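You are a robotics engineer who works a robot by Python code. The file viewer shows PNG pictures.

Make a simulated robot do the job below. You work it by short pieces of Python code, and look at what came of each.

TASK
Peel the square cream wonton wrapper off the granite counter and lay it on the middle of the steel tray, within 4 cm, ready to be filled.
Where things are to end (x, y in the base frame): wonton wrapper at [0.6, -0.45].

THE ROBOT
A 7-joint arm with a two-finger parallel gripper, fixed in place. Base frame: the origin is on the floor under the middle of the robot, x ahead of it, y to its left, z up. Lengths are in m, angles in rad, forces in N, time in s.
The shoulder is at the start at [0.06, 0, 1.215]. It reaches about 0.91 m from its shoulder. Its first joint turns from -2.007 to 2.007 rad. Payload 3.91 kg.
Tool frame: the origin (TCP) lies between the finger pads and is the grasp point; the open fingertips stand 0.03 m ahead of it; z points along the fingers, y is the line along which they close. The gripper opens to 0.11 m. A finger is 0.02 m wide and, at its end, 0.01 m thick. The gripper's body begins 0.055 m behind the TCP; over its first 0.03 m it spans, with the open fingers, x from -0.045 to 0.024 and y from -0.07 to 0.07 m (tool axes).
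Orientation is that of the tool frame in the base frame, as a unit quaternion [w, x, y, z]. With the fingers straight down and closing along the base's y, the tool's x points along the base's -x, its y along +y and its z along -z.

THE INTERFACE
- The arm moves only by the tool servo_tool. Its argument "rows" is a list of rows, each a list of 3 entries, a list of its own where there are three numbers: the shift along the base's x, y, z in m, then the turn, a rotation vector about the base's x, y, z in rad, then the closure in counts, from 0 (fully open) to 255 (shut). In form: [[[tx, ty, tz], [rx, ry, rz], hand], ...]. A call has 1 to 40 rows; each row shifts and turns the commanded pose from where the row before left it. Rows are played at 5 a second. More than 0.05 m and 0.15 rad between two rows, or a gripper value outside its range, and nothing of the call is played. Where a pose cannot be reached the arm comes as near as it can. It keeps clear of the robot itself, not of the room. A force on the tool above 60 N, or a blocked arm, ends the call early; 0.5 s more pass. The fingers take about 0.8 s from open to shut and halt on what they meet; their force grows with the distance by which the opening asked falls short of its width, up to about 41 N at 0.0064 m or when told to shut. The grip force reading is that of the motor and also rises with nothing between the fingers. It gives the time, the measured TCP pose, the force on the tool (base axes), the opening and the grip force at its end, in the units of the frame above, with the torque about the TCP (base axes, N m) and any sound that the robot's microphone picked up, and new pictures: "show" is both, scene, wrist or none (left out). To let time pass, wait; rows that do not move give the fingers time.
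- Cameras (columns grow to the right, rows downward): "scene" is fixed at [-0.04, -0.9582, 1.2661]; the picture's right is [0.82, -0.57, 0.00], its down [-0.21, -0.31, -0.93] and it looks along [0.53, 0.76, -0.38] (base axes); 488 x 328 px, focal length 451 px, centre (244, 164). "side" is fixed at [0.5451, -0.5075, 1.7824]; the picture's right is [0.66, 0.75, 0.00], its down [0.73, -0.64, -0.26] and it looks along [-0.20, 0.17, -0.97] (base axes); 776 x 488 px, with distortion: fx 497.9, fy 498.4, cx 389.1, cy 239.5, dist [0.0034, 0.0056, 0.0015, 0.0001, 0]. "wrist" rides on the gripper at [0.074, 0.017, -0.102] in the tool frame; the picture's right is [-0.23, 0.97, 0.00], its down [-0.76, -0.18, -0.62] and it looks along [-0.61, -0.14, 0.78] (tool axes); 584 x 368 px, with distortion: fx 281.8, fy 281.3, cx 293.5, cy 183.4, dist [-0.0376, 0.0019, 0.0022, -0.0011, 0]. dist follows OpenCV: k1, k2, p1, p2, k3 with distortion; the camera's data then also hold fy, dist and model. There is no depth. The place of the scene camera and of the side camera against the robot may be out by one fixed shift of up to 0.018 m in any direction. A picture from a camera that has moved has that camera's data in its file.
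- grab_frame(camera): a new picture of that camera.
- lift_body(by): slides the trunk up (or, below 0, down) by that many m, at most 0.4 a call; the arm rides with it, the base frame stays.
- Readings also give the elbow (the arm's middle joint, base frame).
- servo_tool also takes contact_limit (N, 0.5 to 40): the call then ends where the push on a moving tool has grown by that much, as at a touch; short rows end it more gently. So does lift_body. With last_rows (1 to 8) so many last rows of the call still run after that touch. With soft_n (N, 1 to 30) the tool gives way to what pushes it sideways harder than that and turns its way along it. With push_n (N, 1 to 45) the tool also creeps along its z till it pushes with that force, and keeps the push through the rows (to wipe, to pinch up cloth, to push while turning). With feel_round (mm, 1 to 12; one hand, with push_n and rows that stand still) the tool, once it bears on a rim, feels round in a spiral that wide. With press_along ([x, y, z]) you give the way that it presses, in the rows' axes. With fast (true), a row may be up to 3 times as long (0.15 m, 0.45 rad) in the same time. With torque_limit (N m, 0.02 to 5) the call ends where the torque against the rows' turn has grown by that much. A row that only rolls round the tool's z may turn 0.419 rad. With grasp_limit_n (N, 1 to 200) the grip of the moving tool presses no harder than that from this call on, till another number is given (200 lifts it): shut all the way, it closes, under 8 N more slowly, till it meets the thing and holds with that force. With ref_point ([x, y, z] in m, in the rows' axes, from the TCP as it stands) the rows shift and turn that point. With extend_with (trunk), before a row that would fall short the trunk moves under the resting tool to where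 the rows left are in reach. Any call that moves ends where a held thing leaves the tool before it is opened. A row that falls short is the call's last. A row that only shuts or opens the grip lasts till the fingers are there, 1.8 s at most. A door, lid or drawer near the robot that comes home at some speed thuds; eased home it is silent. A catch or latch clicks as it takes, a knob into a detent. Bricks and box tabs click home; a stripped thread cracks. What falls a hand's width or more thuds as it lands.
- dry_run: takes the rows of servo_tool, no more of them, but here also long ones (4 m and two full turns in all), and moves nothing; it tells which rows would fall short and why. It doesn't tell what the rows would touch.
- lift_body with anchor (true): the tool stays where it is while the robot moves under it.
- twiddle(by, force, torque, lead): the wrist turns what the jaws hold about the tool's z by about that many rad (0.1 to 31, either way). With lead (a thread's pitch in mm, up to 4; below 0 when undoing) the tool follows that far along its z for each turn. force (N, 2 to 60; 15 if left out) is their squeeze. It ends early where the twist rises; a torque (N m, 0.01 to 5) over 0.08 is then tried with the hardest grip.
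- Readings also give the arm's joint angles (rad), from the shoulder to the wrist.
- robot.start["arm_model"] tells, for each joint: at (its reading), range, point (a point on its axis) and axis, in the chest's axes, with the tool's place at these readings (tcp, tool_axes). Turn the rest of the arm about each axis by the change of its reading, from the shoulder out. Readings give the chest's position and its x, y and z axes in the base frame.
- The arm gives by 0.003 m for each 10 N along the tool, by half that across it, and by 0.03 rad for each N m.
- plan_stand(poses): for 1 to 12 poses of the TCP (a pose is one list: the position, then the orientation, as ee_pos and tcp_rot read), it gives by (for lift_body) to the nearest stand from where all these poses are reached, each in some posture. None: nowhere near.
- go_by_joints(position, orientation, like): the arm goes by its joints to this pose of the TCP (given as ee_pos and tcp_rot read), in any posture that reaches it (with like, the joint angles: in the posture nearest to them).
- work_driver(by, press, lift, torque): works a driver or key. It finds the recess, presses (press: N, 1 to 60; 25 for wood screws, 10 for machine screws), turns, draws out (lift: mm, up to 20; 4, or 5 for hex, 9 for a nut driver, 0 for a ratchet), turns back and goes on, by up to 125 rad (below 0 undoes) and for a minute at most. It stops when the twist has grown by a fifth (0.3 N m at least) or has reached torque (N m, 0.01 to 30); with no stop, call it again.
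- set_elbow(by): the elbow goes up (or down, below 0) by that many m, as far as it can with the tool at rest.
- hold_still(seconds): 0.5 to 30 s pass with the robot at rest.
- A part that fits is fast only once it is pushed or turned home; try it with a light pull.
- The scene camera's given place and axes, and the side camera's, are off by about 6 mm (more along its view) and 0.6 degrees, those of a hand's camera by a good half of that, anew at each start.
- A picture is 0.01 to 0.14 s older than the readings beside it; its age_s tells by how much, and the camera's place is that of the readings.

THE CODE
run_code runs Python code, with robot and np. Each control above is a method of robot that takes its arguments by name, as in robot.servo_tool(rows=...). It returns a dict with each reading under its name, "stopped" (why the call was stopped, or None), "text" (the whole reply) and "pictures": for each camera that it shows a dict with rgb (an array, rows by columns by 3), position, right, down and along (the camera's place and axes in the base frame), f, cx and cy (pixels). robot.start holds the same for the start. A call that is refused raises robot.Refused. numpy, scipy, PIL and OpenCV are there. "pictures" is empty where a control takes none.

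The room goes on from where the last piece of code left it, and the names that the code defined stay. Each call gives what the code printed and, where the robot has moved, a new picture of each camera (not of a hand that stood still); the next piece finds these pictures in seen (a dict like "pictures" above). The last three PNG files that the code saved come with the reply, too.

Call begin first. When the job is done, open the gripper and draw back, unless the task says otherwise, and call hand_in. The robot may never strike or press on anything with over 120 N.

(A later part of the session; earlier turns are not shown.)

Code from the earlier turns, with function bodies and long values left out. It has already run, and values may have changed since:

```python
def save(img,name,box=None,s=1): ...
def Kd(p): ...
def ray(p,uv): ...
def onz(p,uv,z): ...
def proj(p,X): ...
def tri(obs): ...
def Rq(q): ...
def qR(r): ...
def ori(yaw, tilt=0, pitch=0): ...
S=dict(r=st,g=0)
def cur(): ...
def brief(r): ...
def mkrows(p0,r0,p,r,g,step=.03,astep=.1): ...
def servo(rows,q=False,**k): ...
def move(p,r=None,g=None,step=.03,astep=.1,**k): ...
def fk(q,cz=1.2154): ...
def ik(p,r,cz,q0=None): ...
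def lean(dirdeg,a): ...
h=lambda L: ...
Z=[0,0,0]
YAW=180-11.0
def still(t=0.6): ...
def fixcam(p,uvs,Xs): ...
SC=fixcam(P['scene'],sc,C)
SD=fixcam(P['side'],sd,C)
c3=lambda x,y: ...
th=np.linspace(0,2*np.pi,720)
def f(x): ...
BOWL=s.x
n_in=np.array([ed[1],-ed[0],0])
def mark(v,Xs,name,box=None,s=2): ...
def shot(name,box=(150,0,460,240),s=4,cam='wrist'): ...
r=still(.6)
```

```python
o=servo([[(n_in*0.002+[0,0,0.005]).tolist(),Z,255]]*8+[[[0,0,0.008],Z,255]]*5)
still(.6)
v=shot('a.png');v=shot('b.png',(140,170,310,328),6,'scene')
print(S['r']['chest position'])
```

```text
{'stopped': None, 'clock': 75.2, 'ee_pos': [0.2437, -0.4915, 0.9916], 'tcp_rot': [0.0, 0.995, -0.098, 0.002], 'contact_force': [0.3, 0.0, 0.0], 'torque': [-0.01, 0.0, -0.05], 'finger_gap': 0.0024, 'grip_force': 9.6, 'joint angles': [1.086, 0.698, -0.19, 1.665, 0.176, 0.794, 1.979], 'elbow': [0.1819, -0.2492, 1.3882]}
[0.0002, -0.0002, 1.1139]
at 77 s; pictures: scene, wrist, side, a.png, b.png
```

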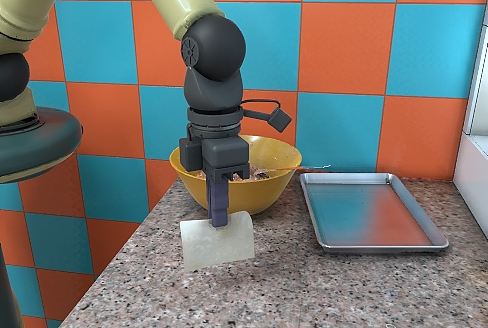

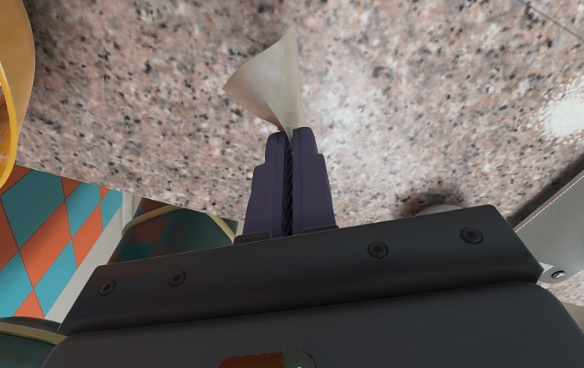

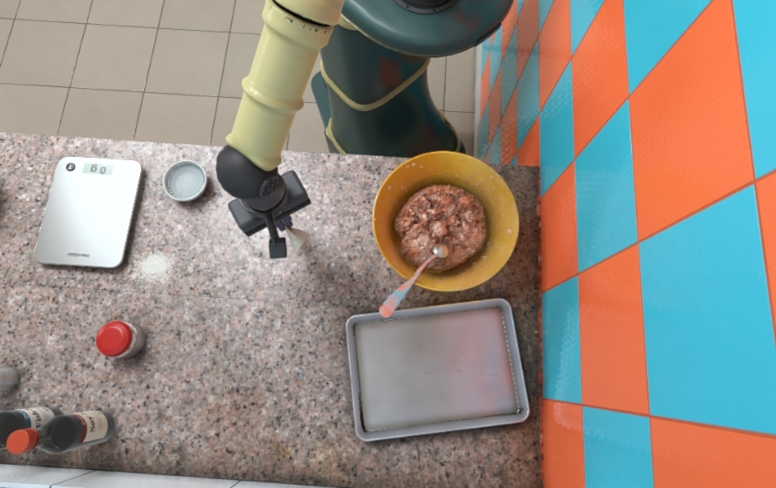

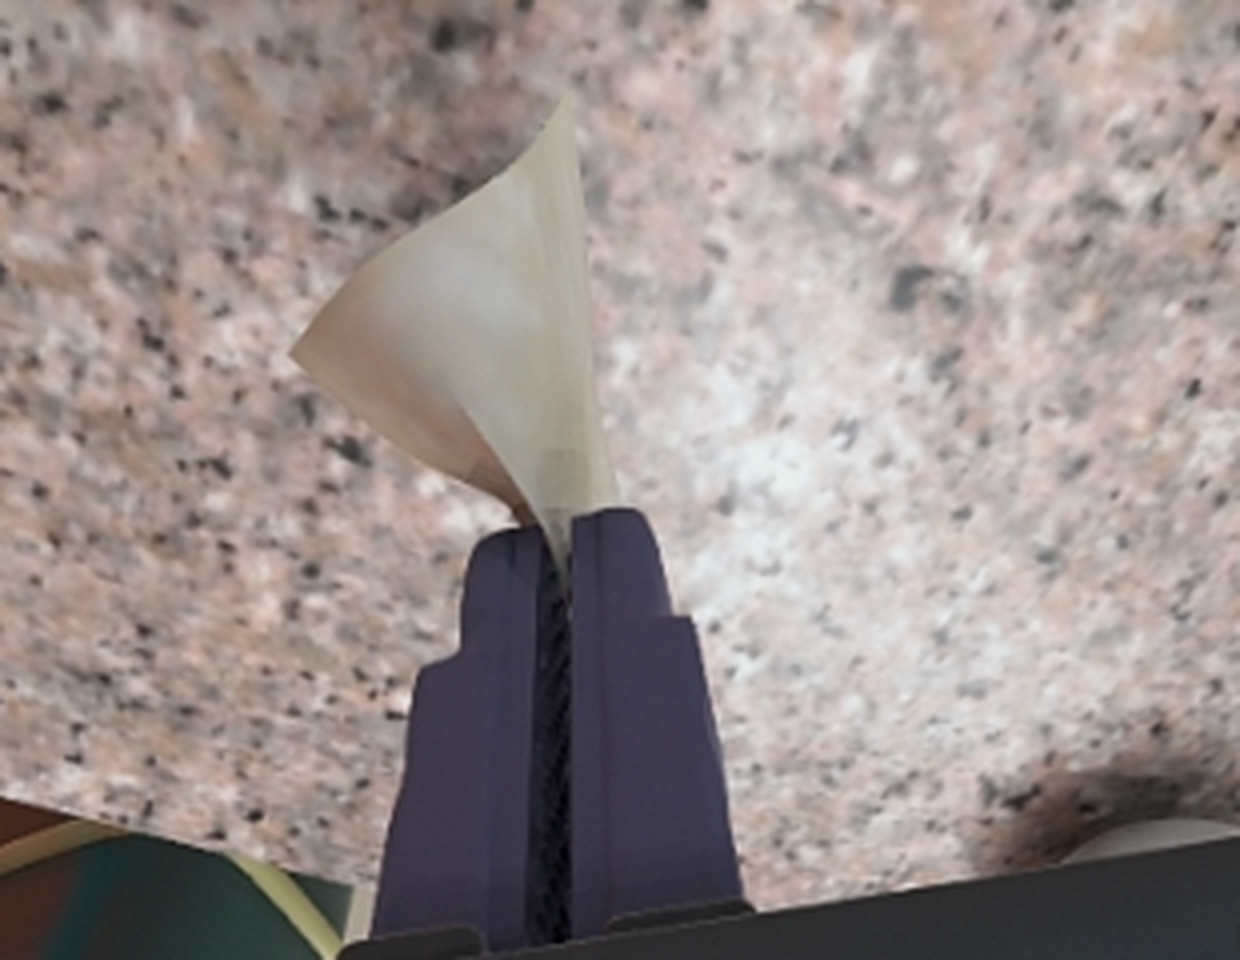

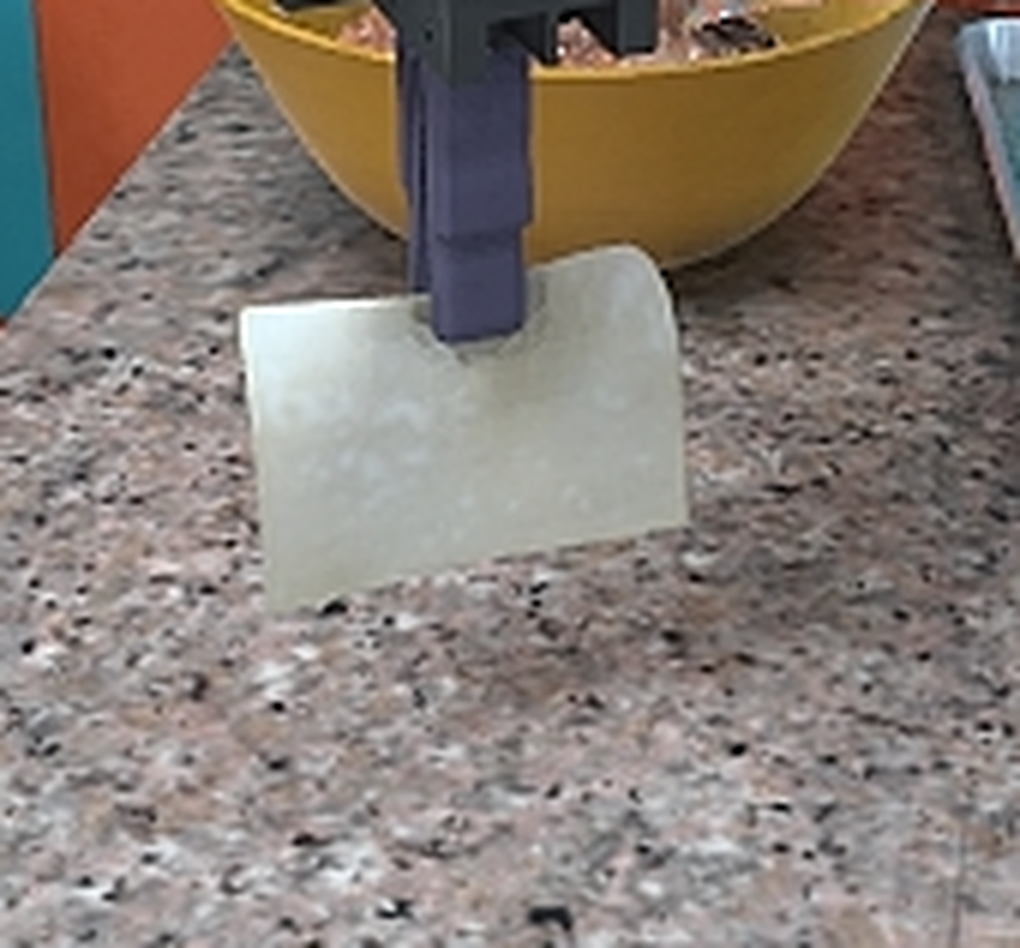

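```python
Y2=175
print(ori(Y2,15).apply([0,0,1]),ori(Y2,-15).apply([0,0,1]))
b=-ori(Y2).apply([0,1,0]); print('toward held edge',b)
T=np.array([0.597,-0.449,0]); F=T+0.024*b
def tipPose(xy,ztip,tilt): 
    r=ori(Y2,tilt); return np.array([xy[0],xy[1],ztip])-r.apply([0,0,.03]),r
sg=1 if ori(Y2,15).apply([0,0,1])[1]<0 else -1
path=[(np.array([0.27,-0.49,1.10]),ori(YAW,0)),(np.array([0.45,-0.48,1.11]),ori(Y2,sg*12)),(np.array([0.575,-0.45,1.10]),ori(Y2,sg*18)),
      tipPose(F-0.04*b,0.94,sg*18)]
lay=[tipPose(F-0.04*b,0.915,sg*18),tipPose(F-0.022*b,0.893,sg*14),tipPose(F-0.008*b,0.872,sg*7),tipPose(F,0.858,0)]
def chain(L,g,step,astep=.05):
    p0,r0=cur();rows=[]
    for p,r in L: rows+=mkrows(p0,r0,p,r,g,step,astep);p0,r0=p,r
    return rows
rows=chain(path+lay,255,.04,.1);print(len(rows));print(robot.dry_run(rows=rows)['text'])
box=np.array([[x,y,z] for x in np.linspace(-.045,.024,5) for y in np.linspace(-.07,.07,9) for z in(-.055,-.085,-.12)]+[[.074+a,.017+c,-.102+d] for a in(-.025,.025) for c in(-.025,.025) for d in(-.025,.025)])
rim=np.c_[BOWL[0]+BOWL[3]*np.cos(th),BOWL[1]+BOWL[3]*np.sin(th),np.full_like(th,BOWL[2])]
spoon=np.linspace([.478,-.467,.98],[.44,-.39,.955],20)
from scipy.spatial.distance import cdist
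def clear(p,r):
    X=p+r.apply(box);return cdist(X,rim).min().round(3),cdist(X,spoon).min().round(3),((np.array([.819,-.404])-X[:,:2])@[.713,.701]).min().round(3)
for p,r in path+lay:
    q,e,_=ik(p,r,1.114);print(p,clear(p,r),q,round(e,4),fk(q,1.114)[2][3])
```

```text
[ 0.0226  0.2578 -0.9659] [-0.0226 -0.2578 -0.9659]
toward held edge [ 0.0872  0.9962 -0.    ]
22
every row is in reach
[ 0.27 -0.49  1.1 ] (np.float64(0.213), np.float64(0.228), np.float64(0.38)) [ 1.0274  0.579  -0.214   1.4976  0.1321  1.079   2.0635] 0.0 [ 0.1787 -0.2124  1.4193]
[ 0.45 -0.48  1.11] (np.float64(0.198), np.float64(0.179), np.float64(0.226)) [ 0.6957  0.7288 -0.2676  1.2065  0.0354  1.0733  2.3302] 0.0 [ 0.2727 -0.1908  1.38  ]
[ 0.575 -0.45   1.1  ] (np.float64(0.181), np.float64(0.184), np.float64(0.106)) [ 0.519   0.9543 -0.3324  0.8125  0.013   1.2189  2.5342] 0.0 [ 0.3468 -0.1781  1.3099]
[ 0.5964 -0.4557  0.9685] (np.float64(0.064), np.float64(0.088), np.float64(0.095)) [ 0.5019  1.1467 -0.3498  0.8342  0.0573  1.0193  2.5783] 0.0 [ 0.3767 -0.1887  1.242 ]
[ 0.5964 -0.4557  0.9435] (np.float64(0.049), np.float64(0.077), np.float64(0.095)) [ 0.499   1.1793 -0.3538  0.8471  0.0666  0.9764  2.5836] 0.0 [ 0.3807 -0.1897  1.2299]
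[ 0.5978 -0.4398  0.9221] (np.float64(0.037), np.float64(0.072), np.float64(0.089)) [ 0.5079  1.1952 -0.3152  0.8613  0.0978  0.9799  2.5706] 0.0 [ 0.3814 -0.1923  1.2236]
[ 0.5987 -0.4294  0.9018] (np.float64(0.034), np.float64(0.073), np.float64(0.093)) [ 0.559   1.2423 -0.243   0.7904  0.1438  1.0582  2.5303] 0.0 [ 0.3767 -0.209   1.2051]
[ 0.5991 -0.4251  0.888 ] (np.float64(0.036), np.float64(0.072), np.float64(0.101)) [ 0.6159  1.3121 -0.1789  0.6607  0.1871  1.179   2.4944] 0.0 [ 0.3702 -0.2279  1.1779]
at 77 s; pictures: scene, wrist, side
```

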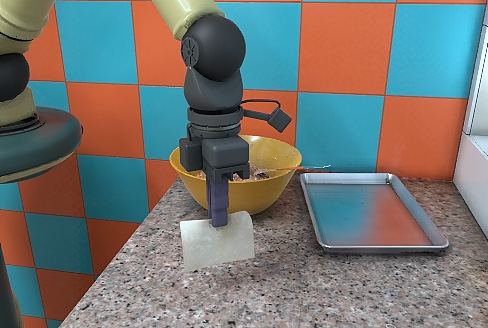

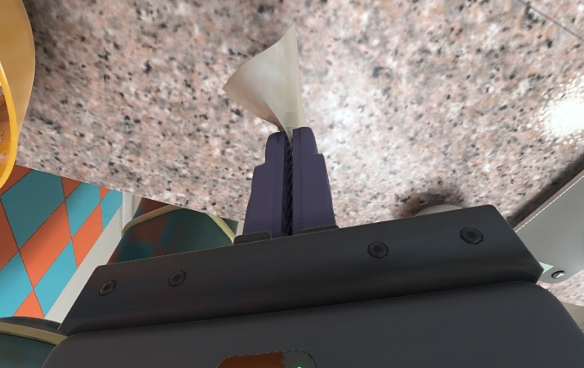

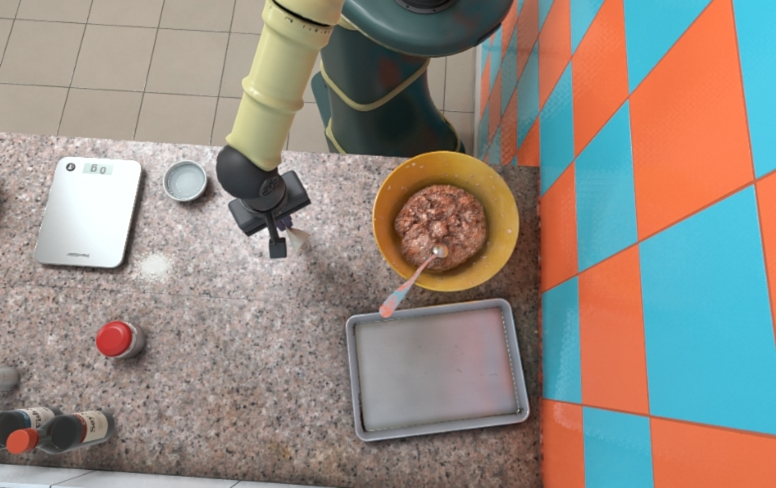

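```python
rows=chain(path[:3],255,.014,.04);print(len(rows))
for i in range(0,len(rows),40):
    o=servo(rows[i:i+40])
    if o['stopped']:break
```

```text
31
{'stopped': None, 'clock': 83.2, 'ee_pos': [0.5756, -0.4476, 1.1014], 'tcp_rot': [0.155, 0.987, -0.044, -0.009], 'contact_force': [-0.4, 0.0, 0.4], 'torque': [0.01, -0.01, -0.02], 'finger_gap': 0.0024, 'grip_force': 9.7, 'joint angles': [0.529, 0.944, -0.298, 0.82, -0.019, 1.22, 2.55], 'elbow': [0.3435, -0.1794, 1.3109]}
at 83 s; pictures: scene, wrist, side
```

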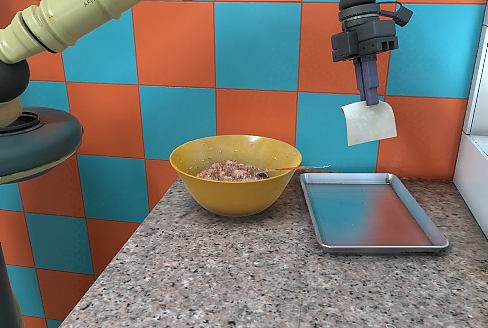

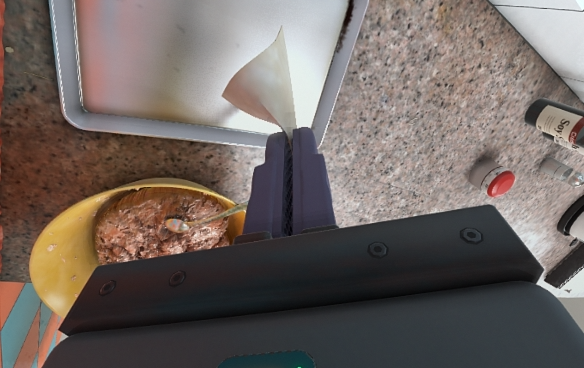

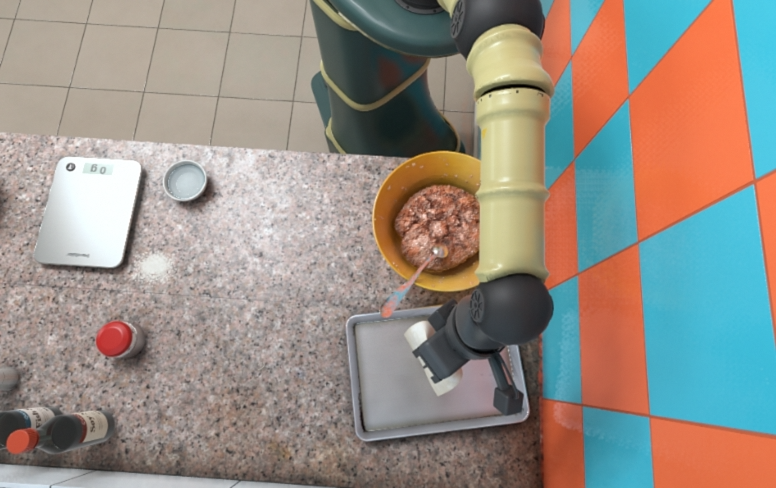

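```python
rows=chain([tipPose(F-0.04*b,0.925,sg*18)],255,.01,.04)
o=servo(rows);still(.6)
vw=shot('a.png');vs_=shot('b.png',(290,120,460,260),6,'scene');vd=shot('c.png',(330,270,550,460),4,'side')
```

```text
{'stopped': None, 'clock': 87.2, 'ee_pos': [0.5957, -0.4566, 0.952], 'tcp_rot': [0.154, 0.987, -0.04, -0.007], 'contact_force': [0.0, -0.5, 0.6], 'torque': [0.03, 0.0, -0.02], 'finger_gap': 0.0024, 'grip_force': 9.9, 'joint angles': [0.534, 1.155, -0.262, 0.848, -0.033, 0.988, 2.62], 'elbow': [0.3736, -0.1993, 1.2386]}
at 89 s; pictures: scene, wrist, side, a.png, b.png, c.png
```

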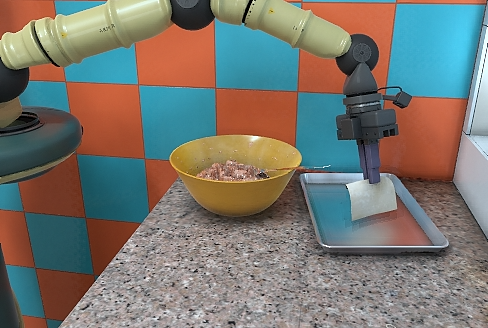

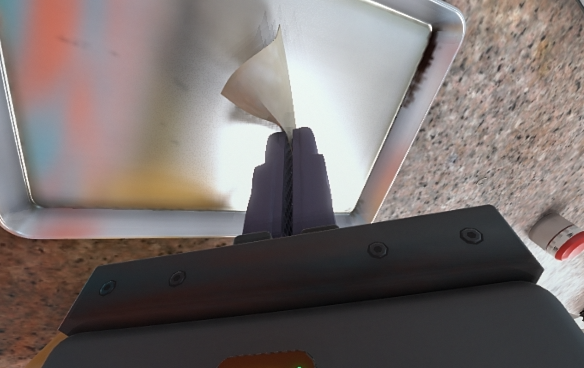

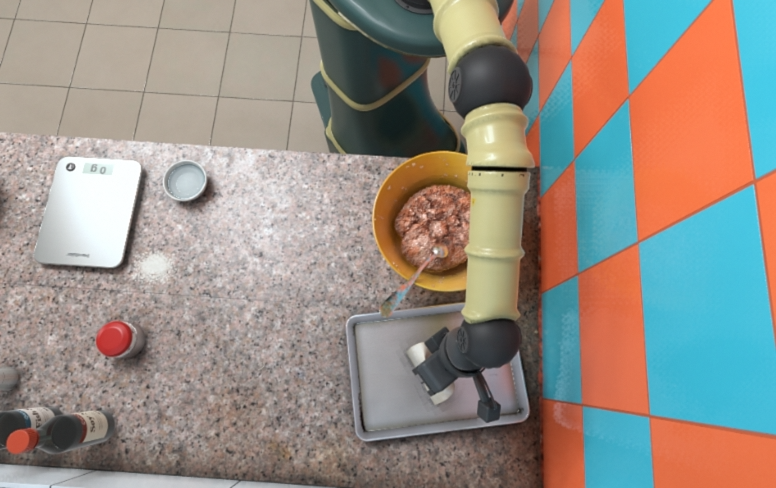

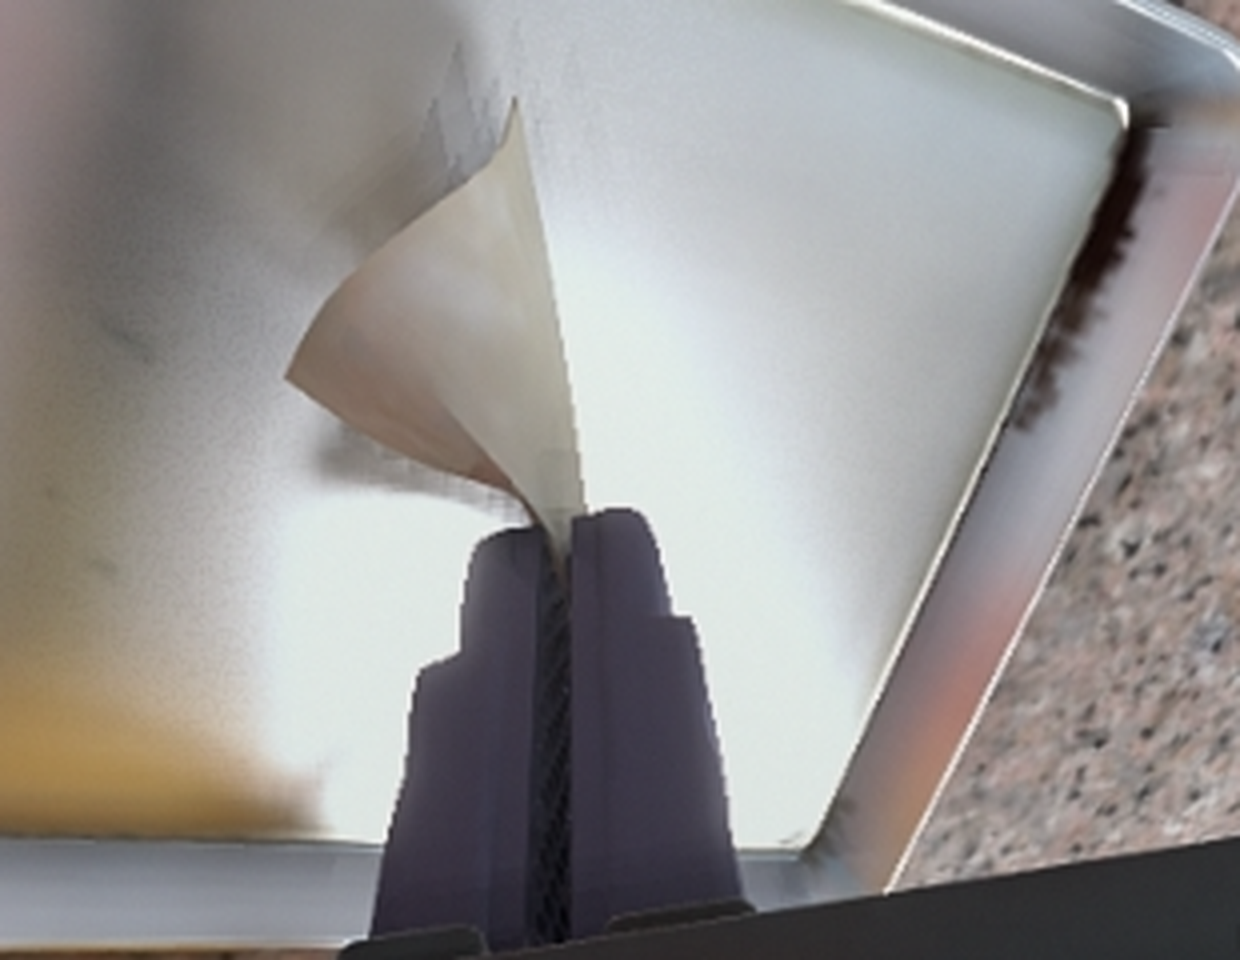

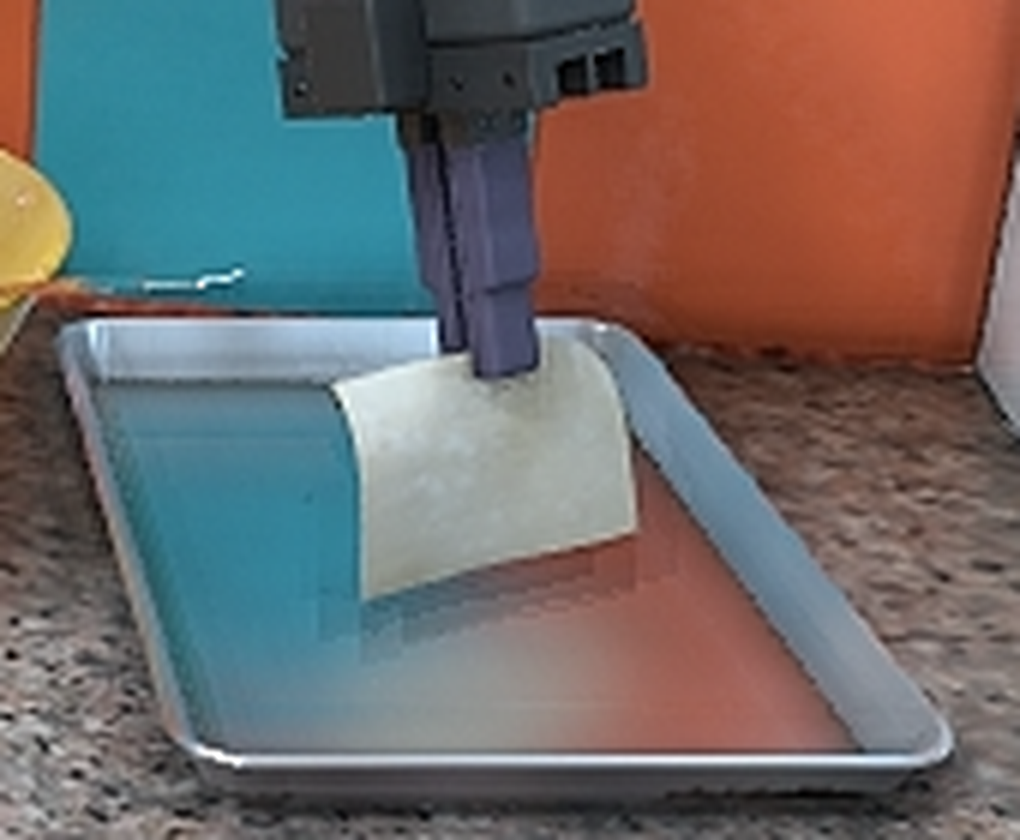

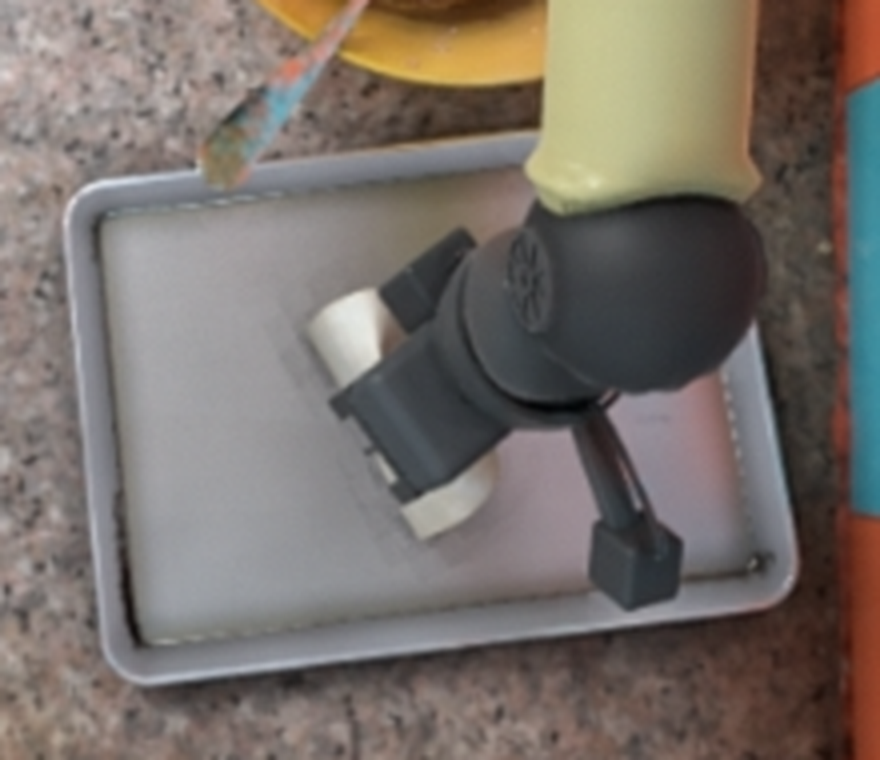

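```python
e1=tri([(SC,(290+363/6-.5,120+600/6-.5)),(SD,(330+305/4-.5,270+328/4-.5))]);e2=tri([(SC,(290+637/6-.5,120+530/6-.5)),(SD,(330+422/4-.5,270+541/4-.5))]);print(e1,e2)
print('free edge should end at',T-0.048*b)
rows=chain([tipPose(F-0.04*b,0.911,sg*18),tipPose(F-0.026*b,0.897,sg*16),tipPose(F-0.016*b,0.885,sg*12)],255,.003,.02)
o=servo(rows,contact_limit=5);still(.6)
vw=shot('a.png');vs_=shot('b.png',(290,120,460,260),6,'scene');vd=shot('c.png',(330,270,550,460),4,'side')
```

```text
(array([ 0.5403, -0.4699,  0.8607]), [0.0009613804574378765, 0.0009613804574378729]) (array([ 0.6416, -0.4917,  0.8635]), [0.001054166298199937, 0.001054166298200116])
free edge should end at [ 0.5928 -0.4968  0.    ]
{'stopped': None, 'clock': 93.2, 'ee_pos': [0.5986, -0.4347, 0.9129], 'tcp_rot': [0.105, 0.994, -0.042, -0.002], 'contact_force': [-0.2, -1.0, -0.7], 'torque': [0.02, -0.01, -0.01], 'finger_gap': 0.0024, 'grip_force': 9.8, 'joint angles': [0.55, 1.197, -0.211, 0.855, 0.023, 0.986, 2.599], 'elbow': [0.3781, -0.2038, 1.2176]}
at 94 s; pictures: scene, wrist, side, a.png, b.png, c.png
```

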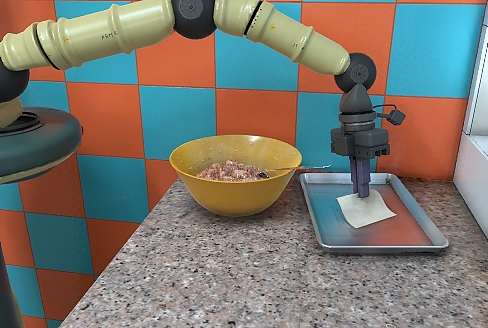

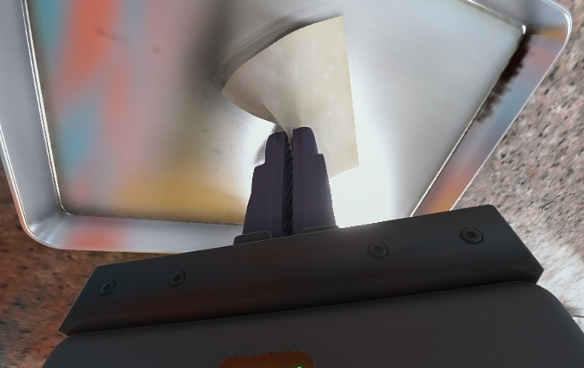

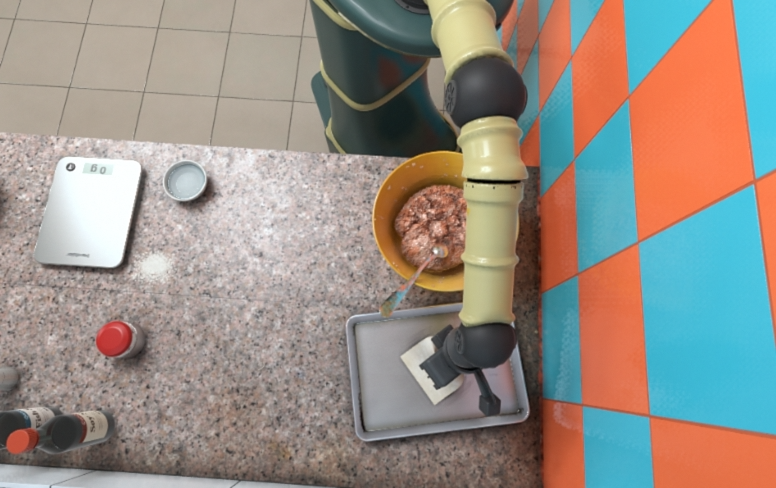

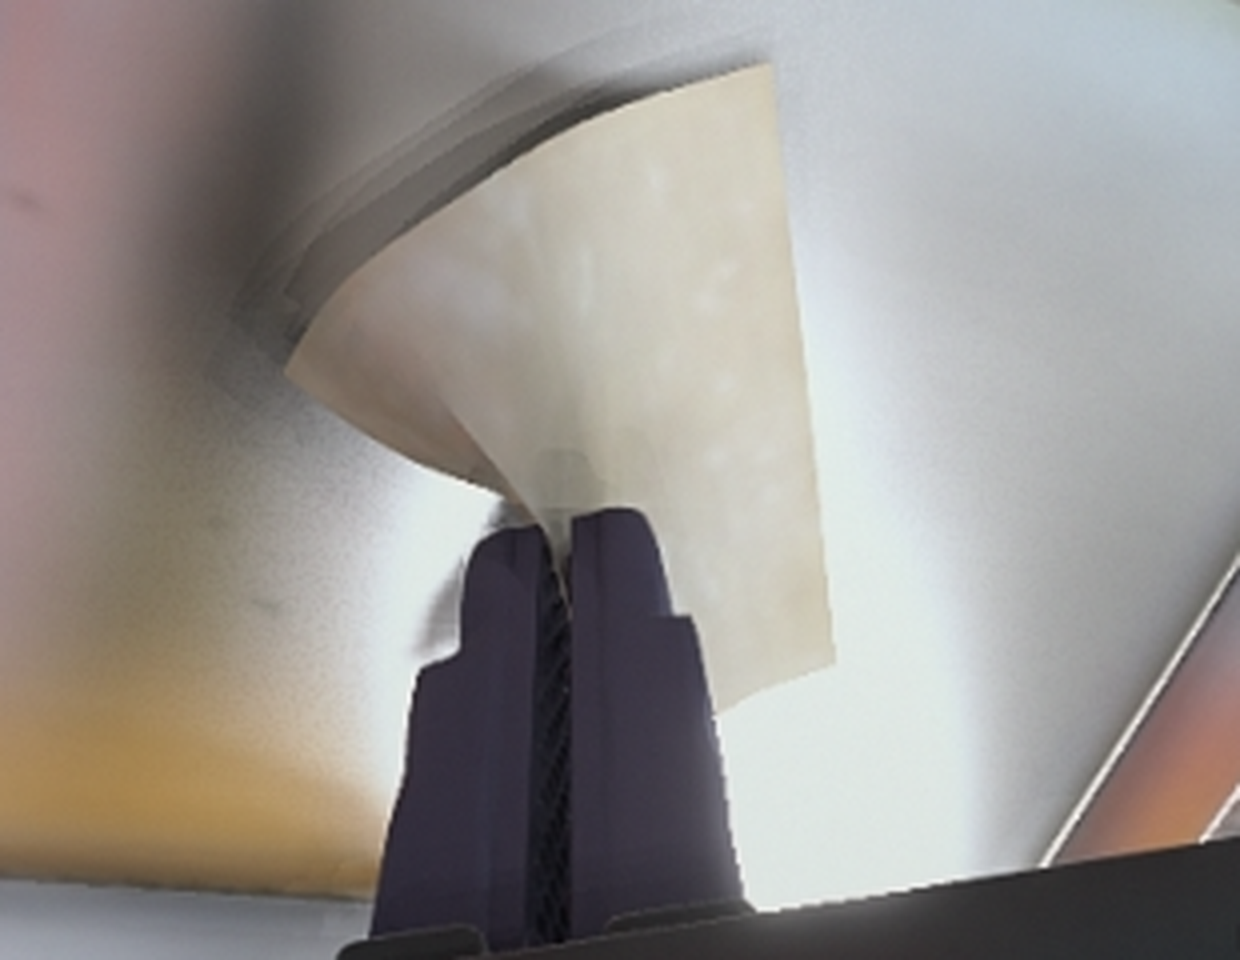

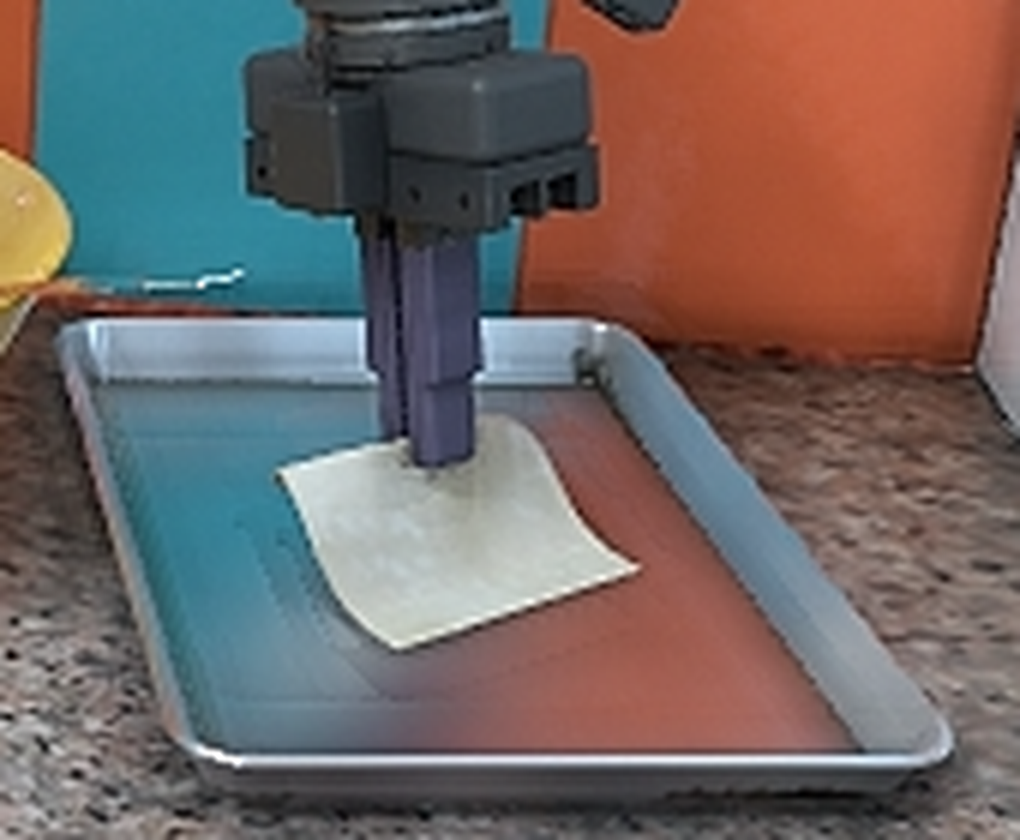

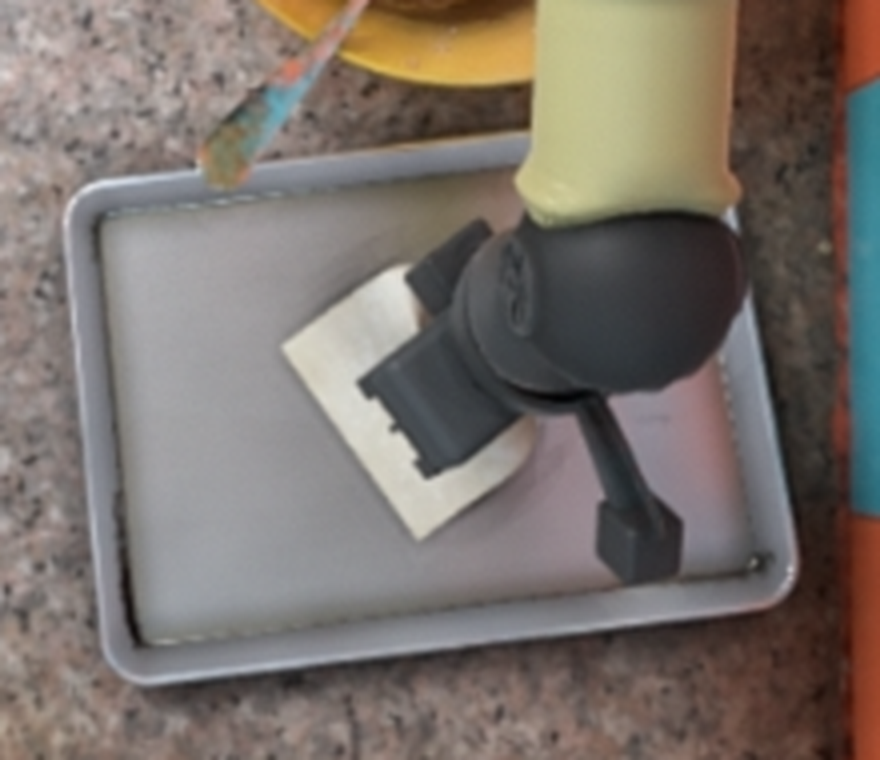

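```python
print(tri([(SC,(290+395/6-.5,120+649/6-.5)),(SD,(330+281/4-.5,270+347/4-.5))]),tri([(SC,(290+640/6-.5,120+568/6-.5)),(SD,(330+420/4-.5,270+541/4-.5))]))
rows=chain([tipPose(F-0.007*b,0.872,sg*6),tipPose(F-0.002*b,0.862,0)],255,.003,.02)
o=servo(rows,contact_limit=5);r=still(.6);print(r['ee_pos'],r['contact_force'])
vw=shot('a.png')
if not o['stopped']:
    o=servo([[[0,0,-0.0005],Z,255]]*24,contact_limit=2.5)
    r=still(1);print(r['ee_pos'],r['tcp_rot'],r['contact_force'],r['torque'])
vw=shot('b.png');vs_=shot('c.png',(290,120,460,260),6,'scene')
```

```text
(array([ 0.5397, -0.4837,  0.8505]), [0.00031852294548574944, 0.00031852294548576494]) (array([ 0.6429, -0.4928,  0.85  ]), [0.00015025333009428295, 0.0001502533300941811])
{'stopped': None, 'clock': 96.6, 'ee_pos': [0.5981, -0.4257, 0.8925], 'tcp_rot': [-0.001, 0.999, -0.046, -0.001], 'contact_force': [0.2, -0.4, 0.5], 'torque': [-0.04, 0.01, 0.01], 'finger_gap': 0.0024, 'grip_force': 9.4, 'joint angles': [0.639, 1.302, -0.108, 0.663, 0.113, 1.182, 2.524], 'elbow': [0.3649, -0.2339, 1.1849]}
[0.5981, -0.4267, 0.8914] [-0.3, 0.6, -0.1]
{'stopped': "stopped in row 19: the force on the tool changed by as much as was asked; the commanded pose now lies on the row's line, as far along as the tool got", 'clock': 101.5, 'ee_pos': [0.5983, -0.426, 0.8841], 'tcp_rot': [-0.001, 0.999, -0.046, -0.001], 'contact_force': [-1.2, 0.0, 1.1], 'torque': [-0.02, -0.02, -0.01], 'finger_gap': 0.0024, 'grip_force': 9.5, 'joint angles': [0.639, 1.316, -0.11, 0.661, 0.115, 1.173, 2.522], 'elbow': [0.3663, -0.2317, 1.1777]}
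[0.5986, -0.4257, 0.8841] [-0.001, 0.999, -0.046, -0.001] [0.0, -0.3, 1.7] [-0.03, -0.04, 0.04]
at 103 s; pictures: scene, wrist, side, a.png, b.png, c.png
```

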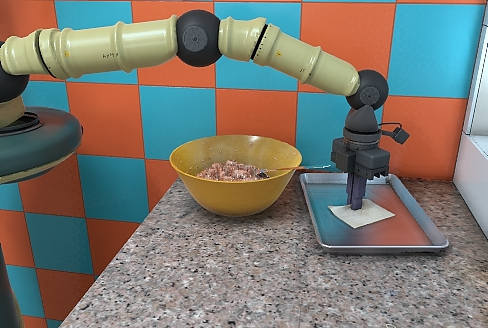

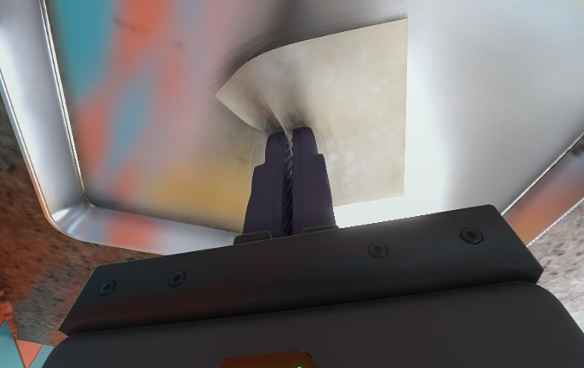

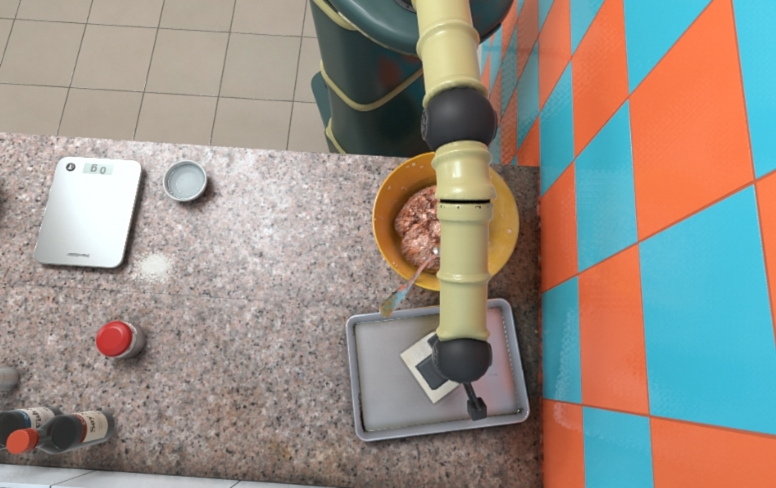

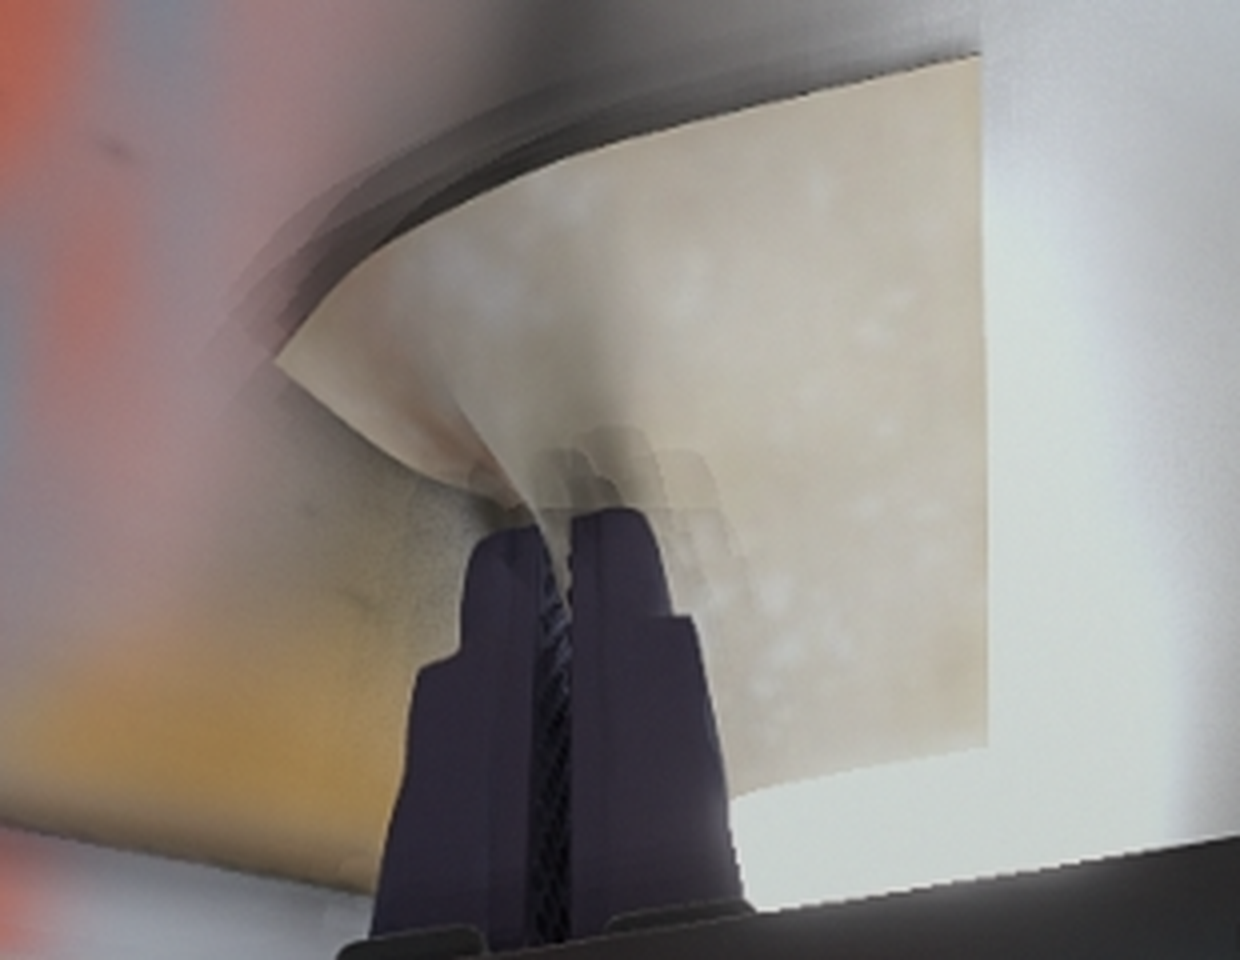

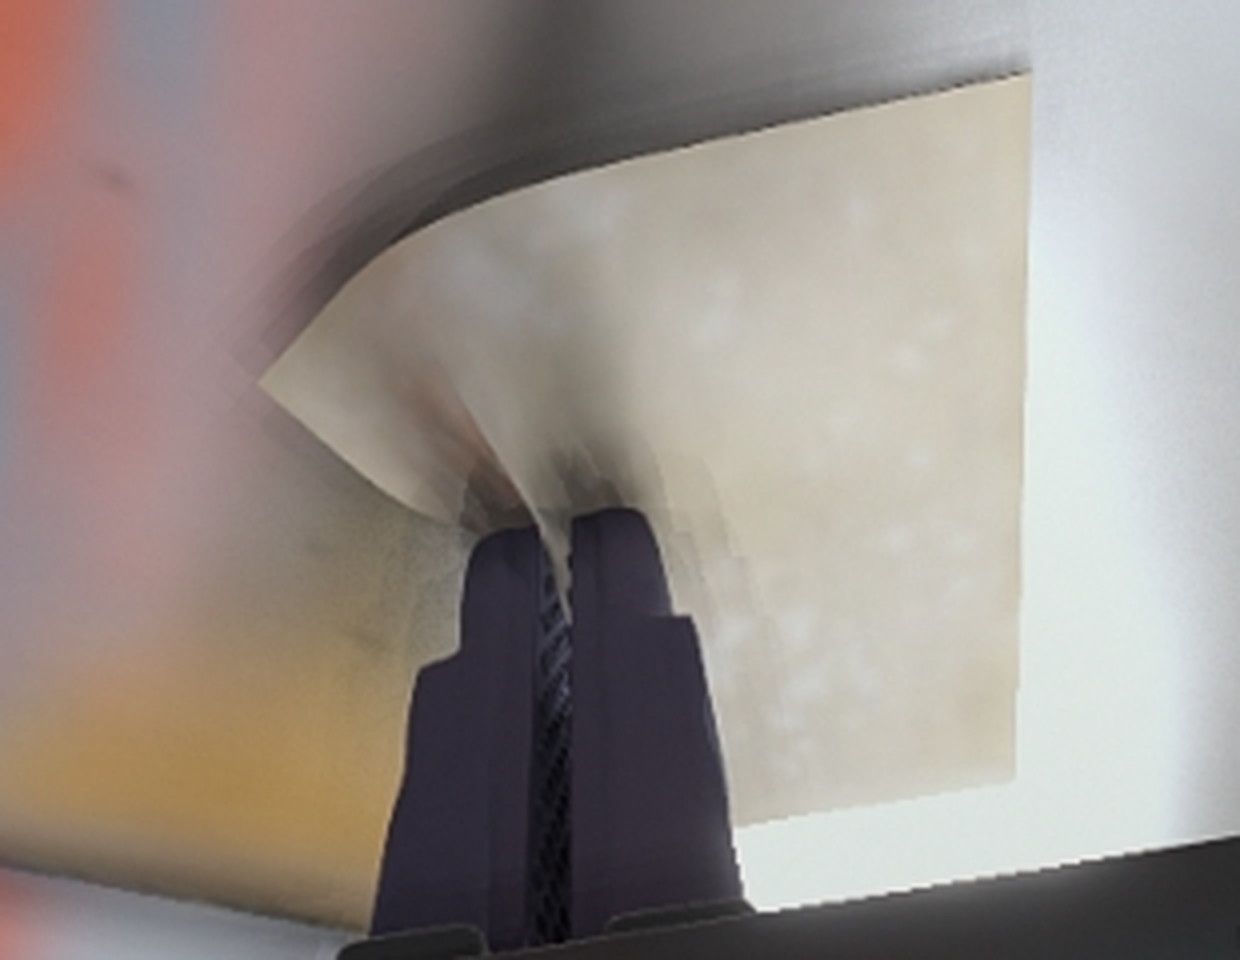

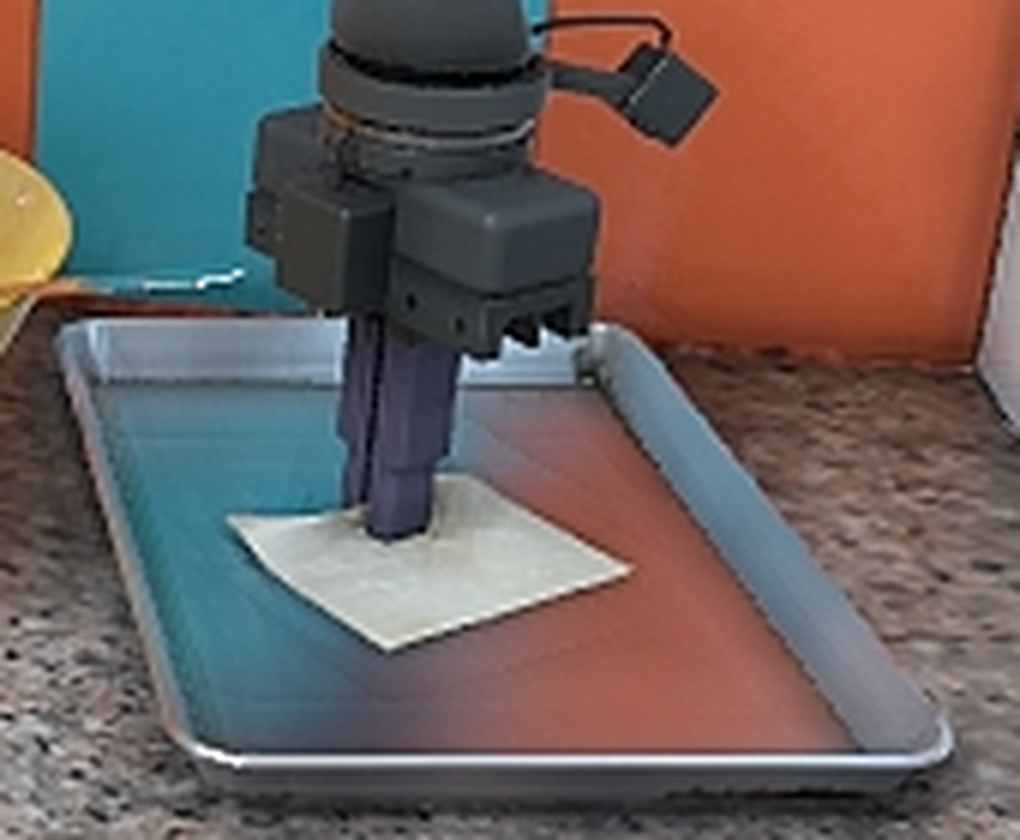

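```python
o=servo([[Z,Z,g] for g in (236,224,212,200,190,190)])
r=still(.8);print(r['ee_pos'],r['contact_force'],r['finger_gap'],r['grip_force'])
vw=shot('a.png');vs_=shot('c.png',(290,120,460,260),6,'scene')
```

```text
{'stopped': None, 'clock': 113.7, 'ee_pos': [0.5981, -0.4264, 0.8839], 'tcp_rot': [-0.001, 0.999, -0.046, -0.002], 'contact_force': [0.9, -0.2, 1.6], 'torque': [-0.01, 0.03, 0.0], 'finger_gap': 0.0273, 'grip_force': 0.0, 'joint angles': [0.639, 1.316, -0.11, 0.66, 0.115, 1.173, 2.522], 'elbow': [0.3663, -0.2317, 1.1777]}
[0.5982, -0.4263, 0.8839] [0.3, 0.1, -0.5] 0.0273 0.0
at 115 s; pictures: scene, wrist, side, a.png, c.png
```

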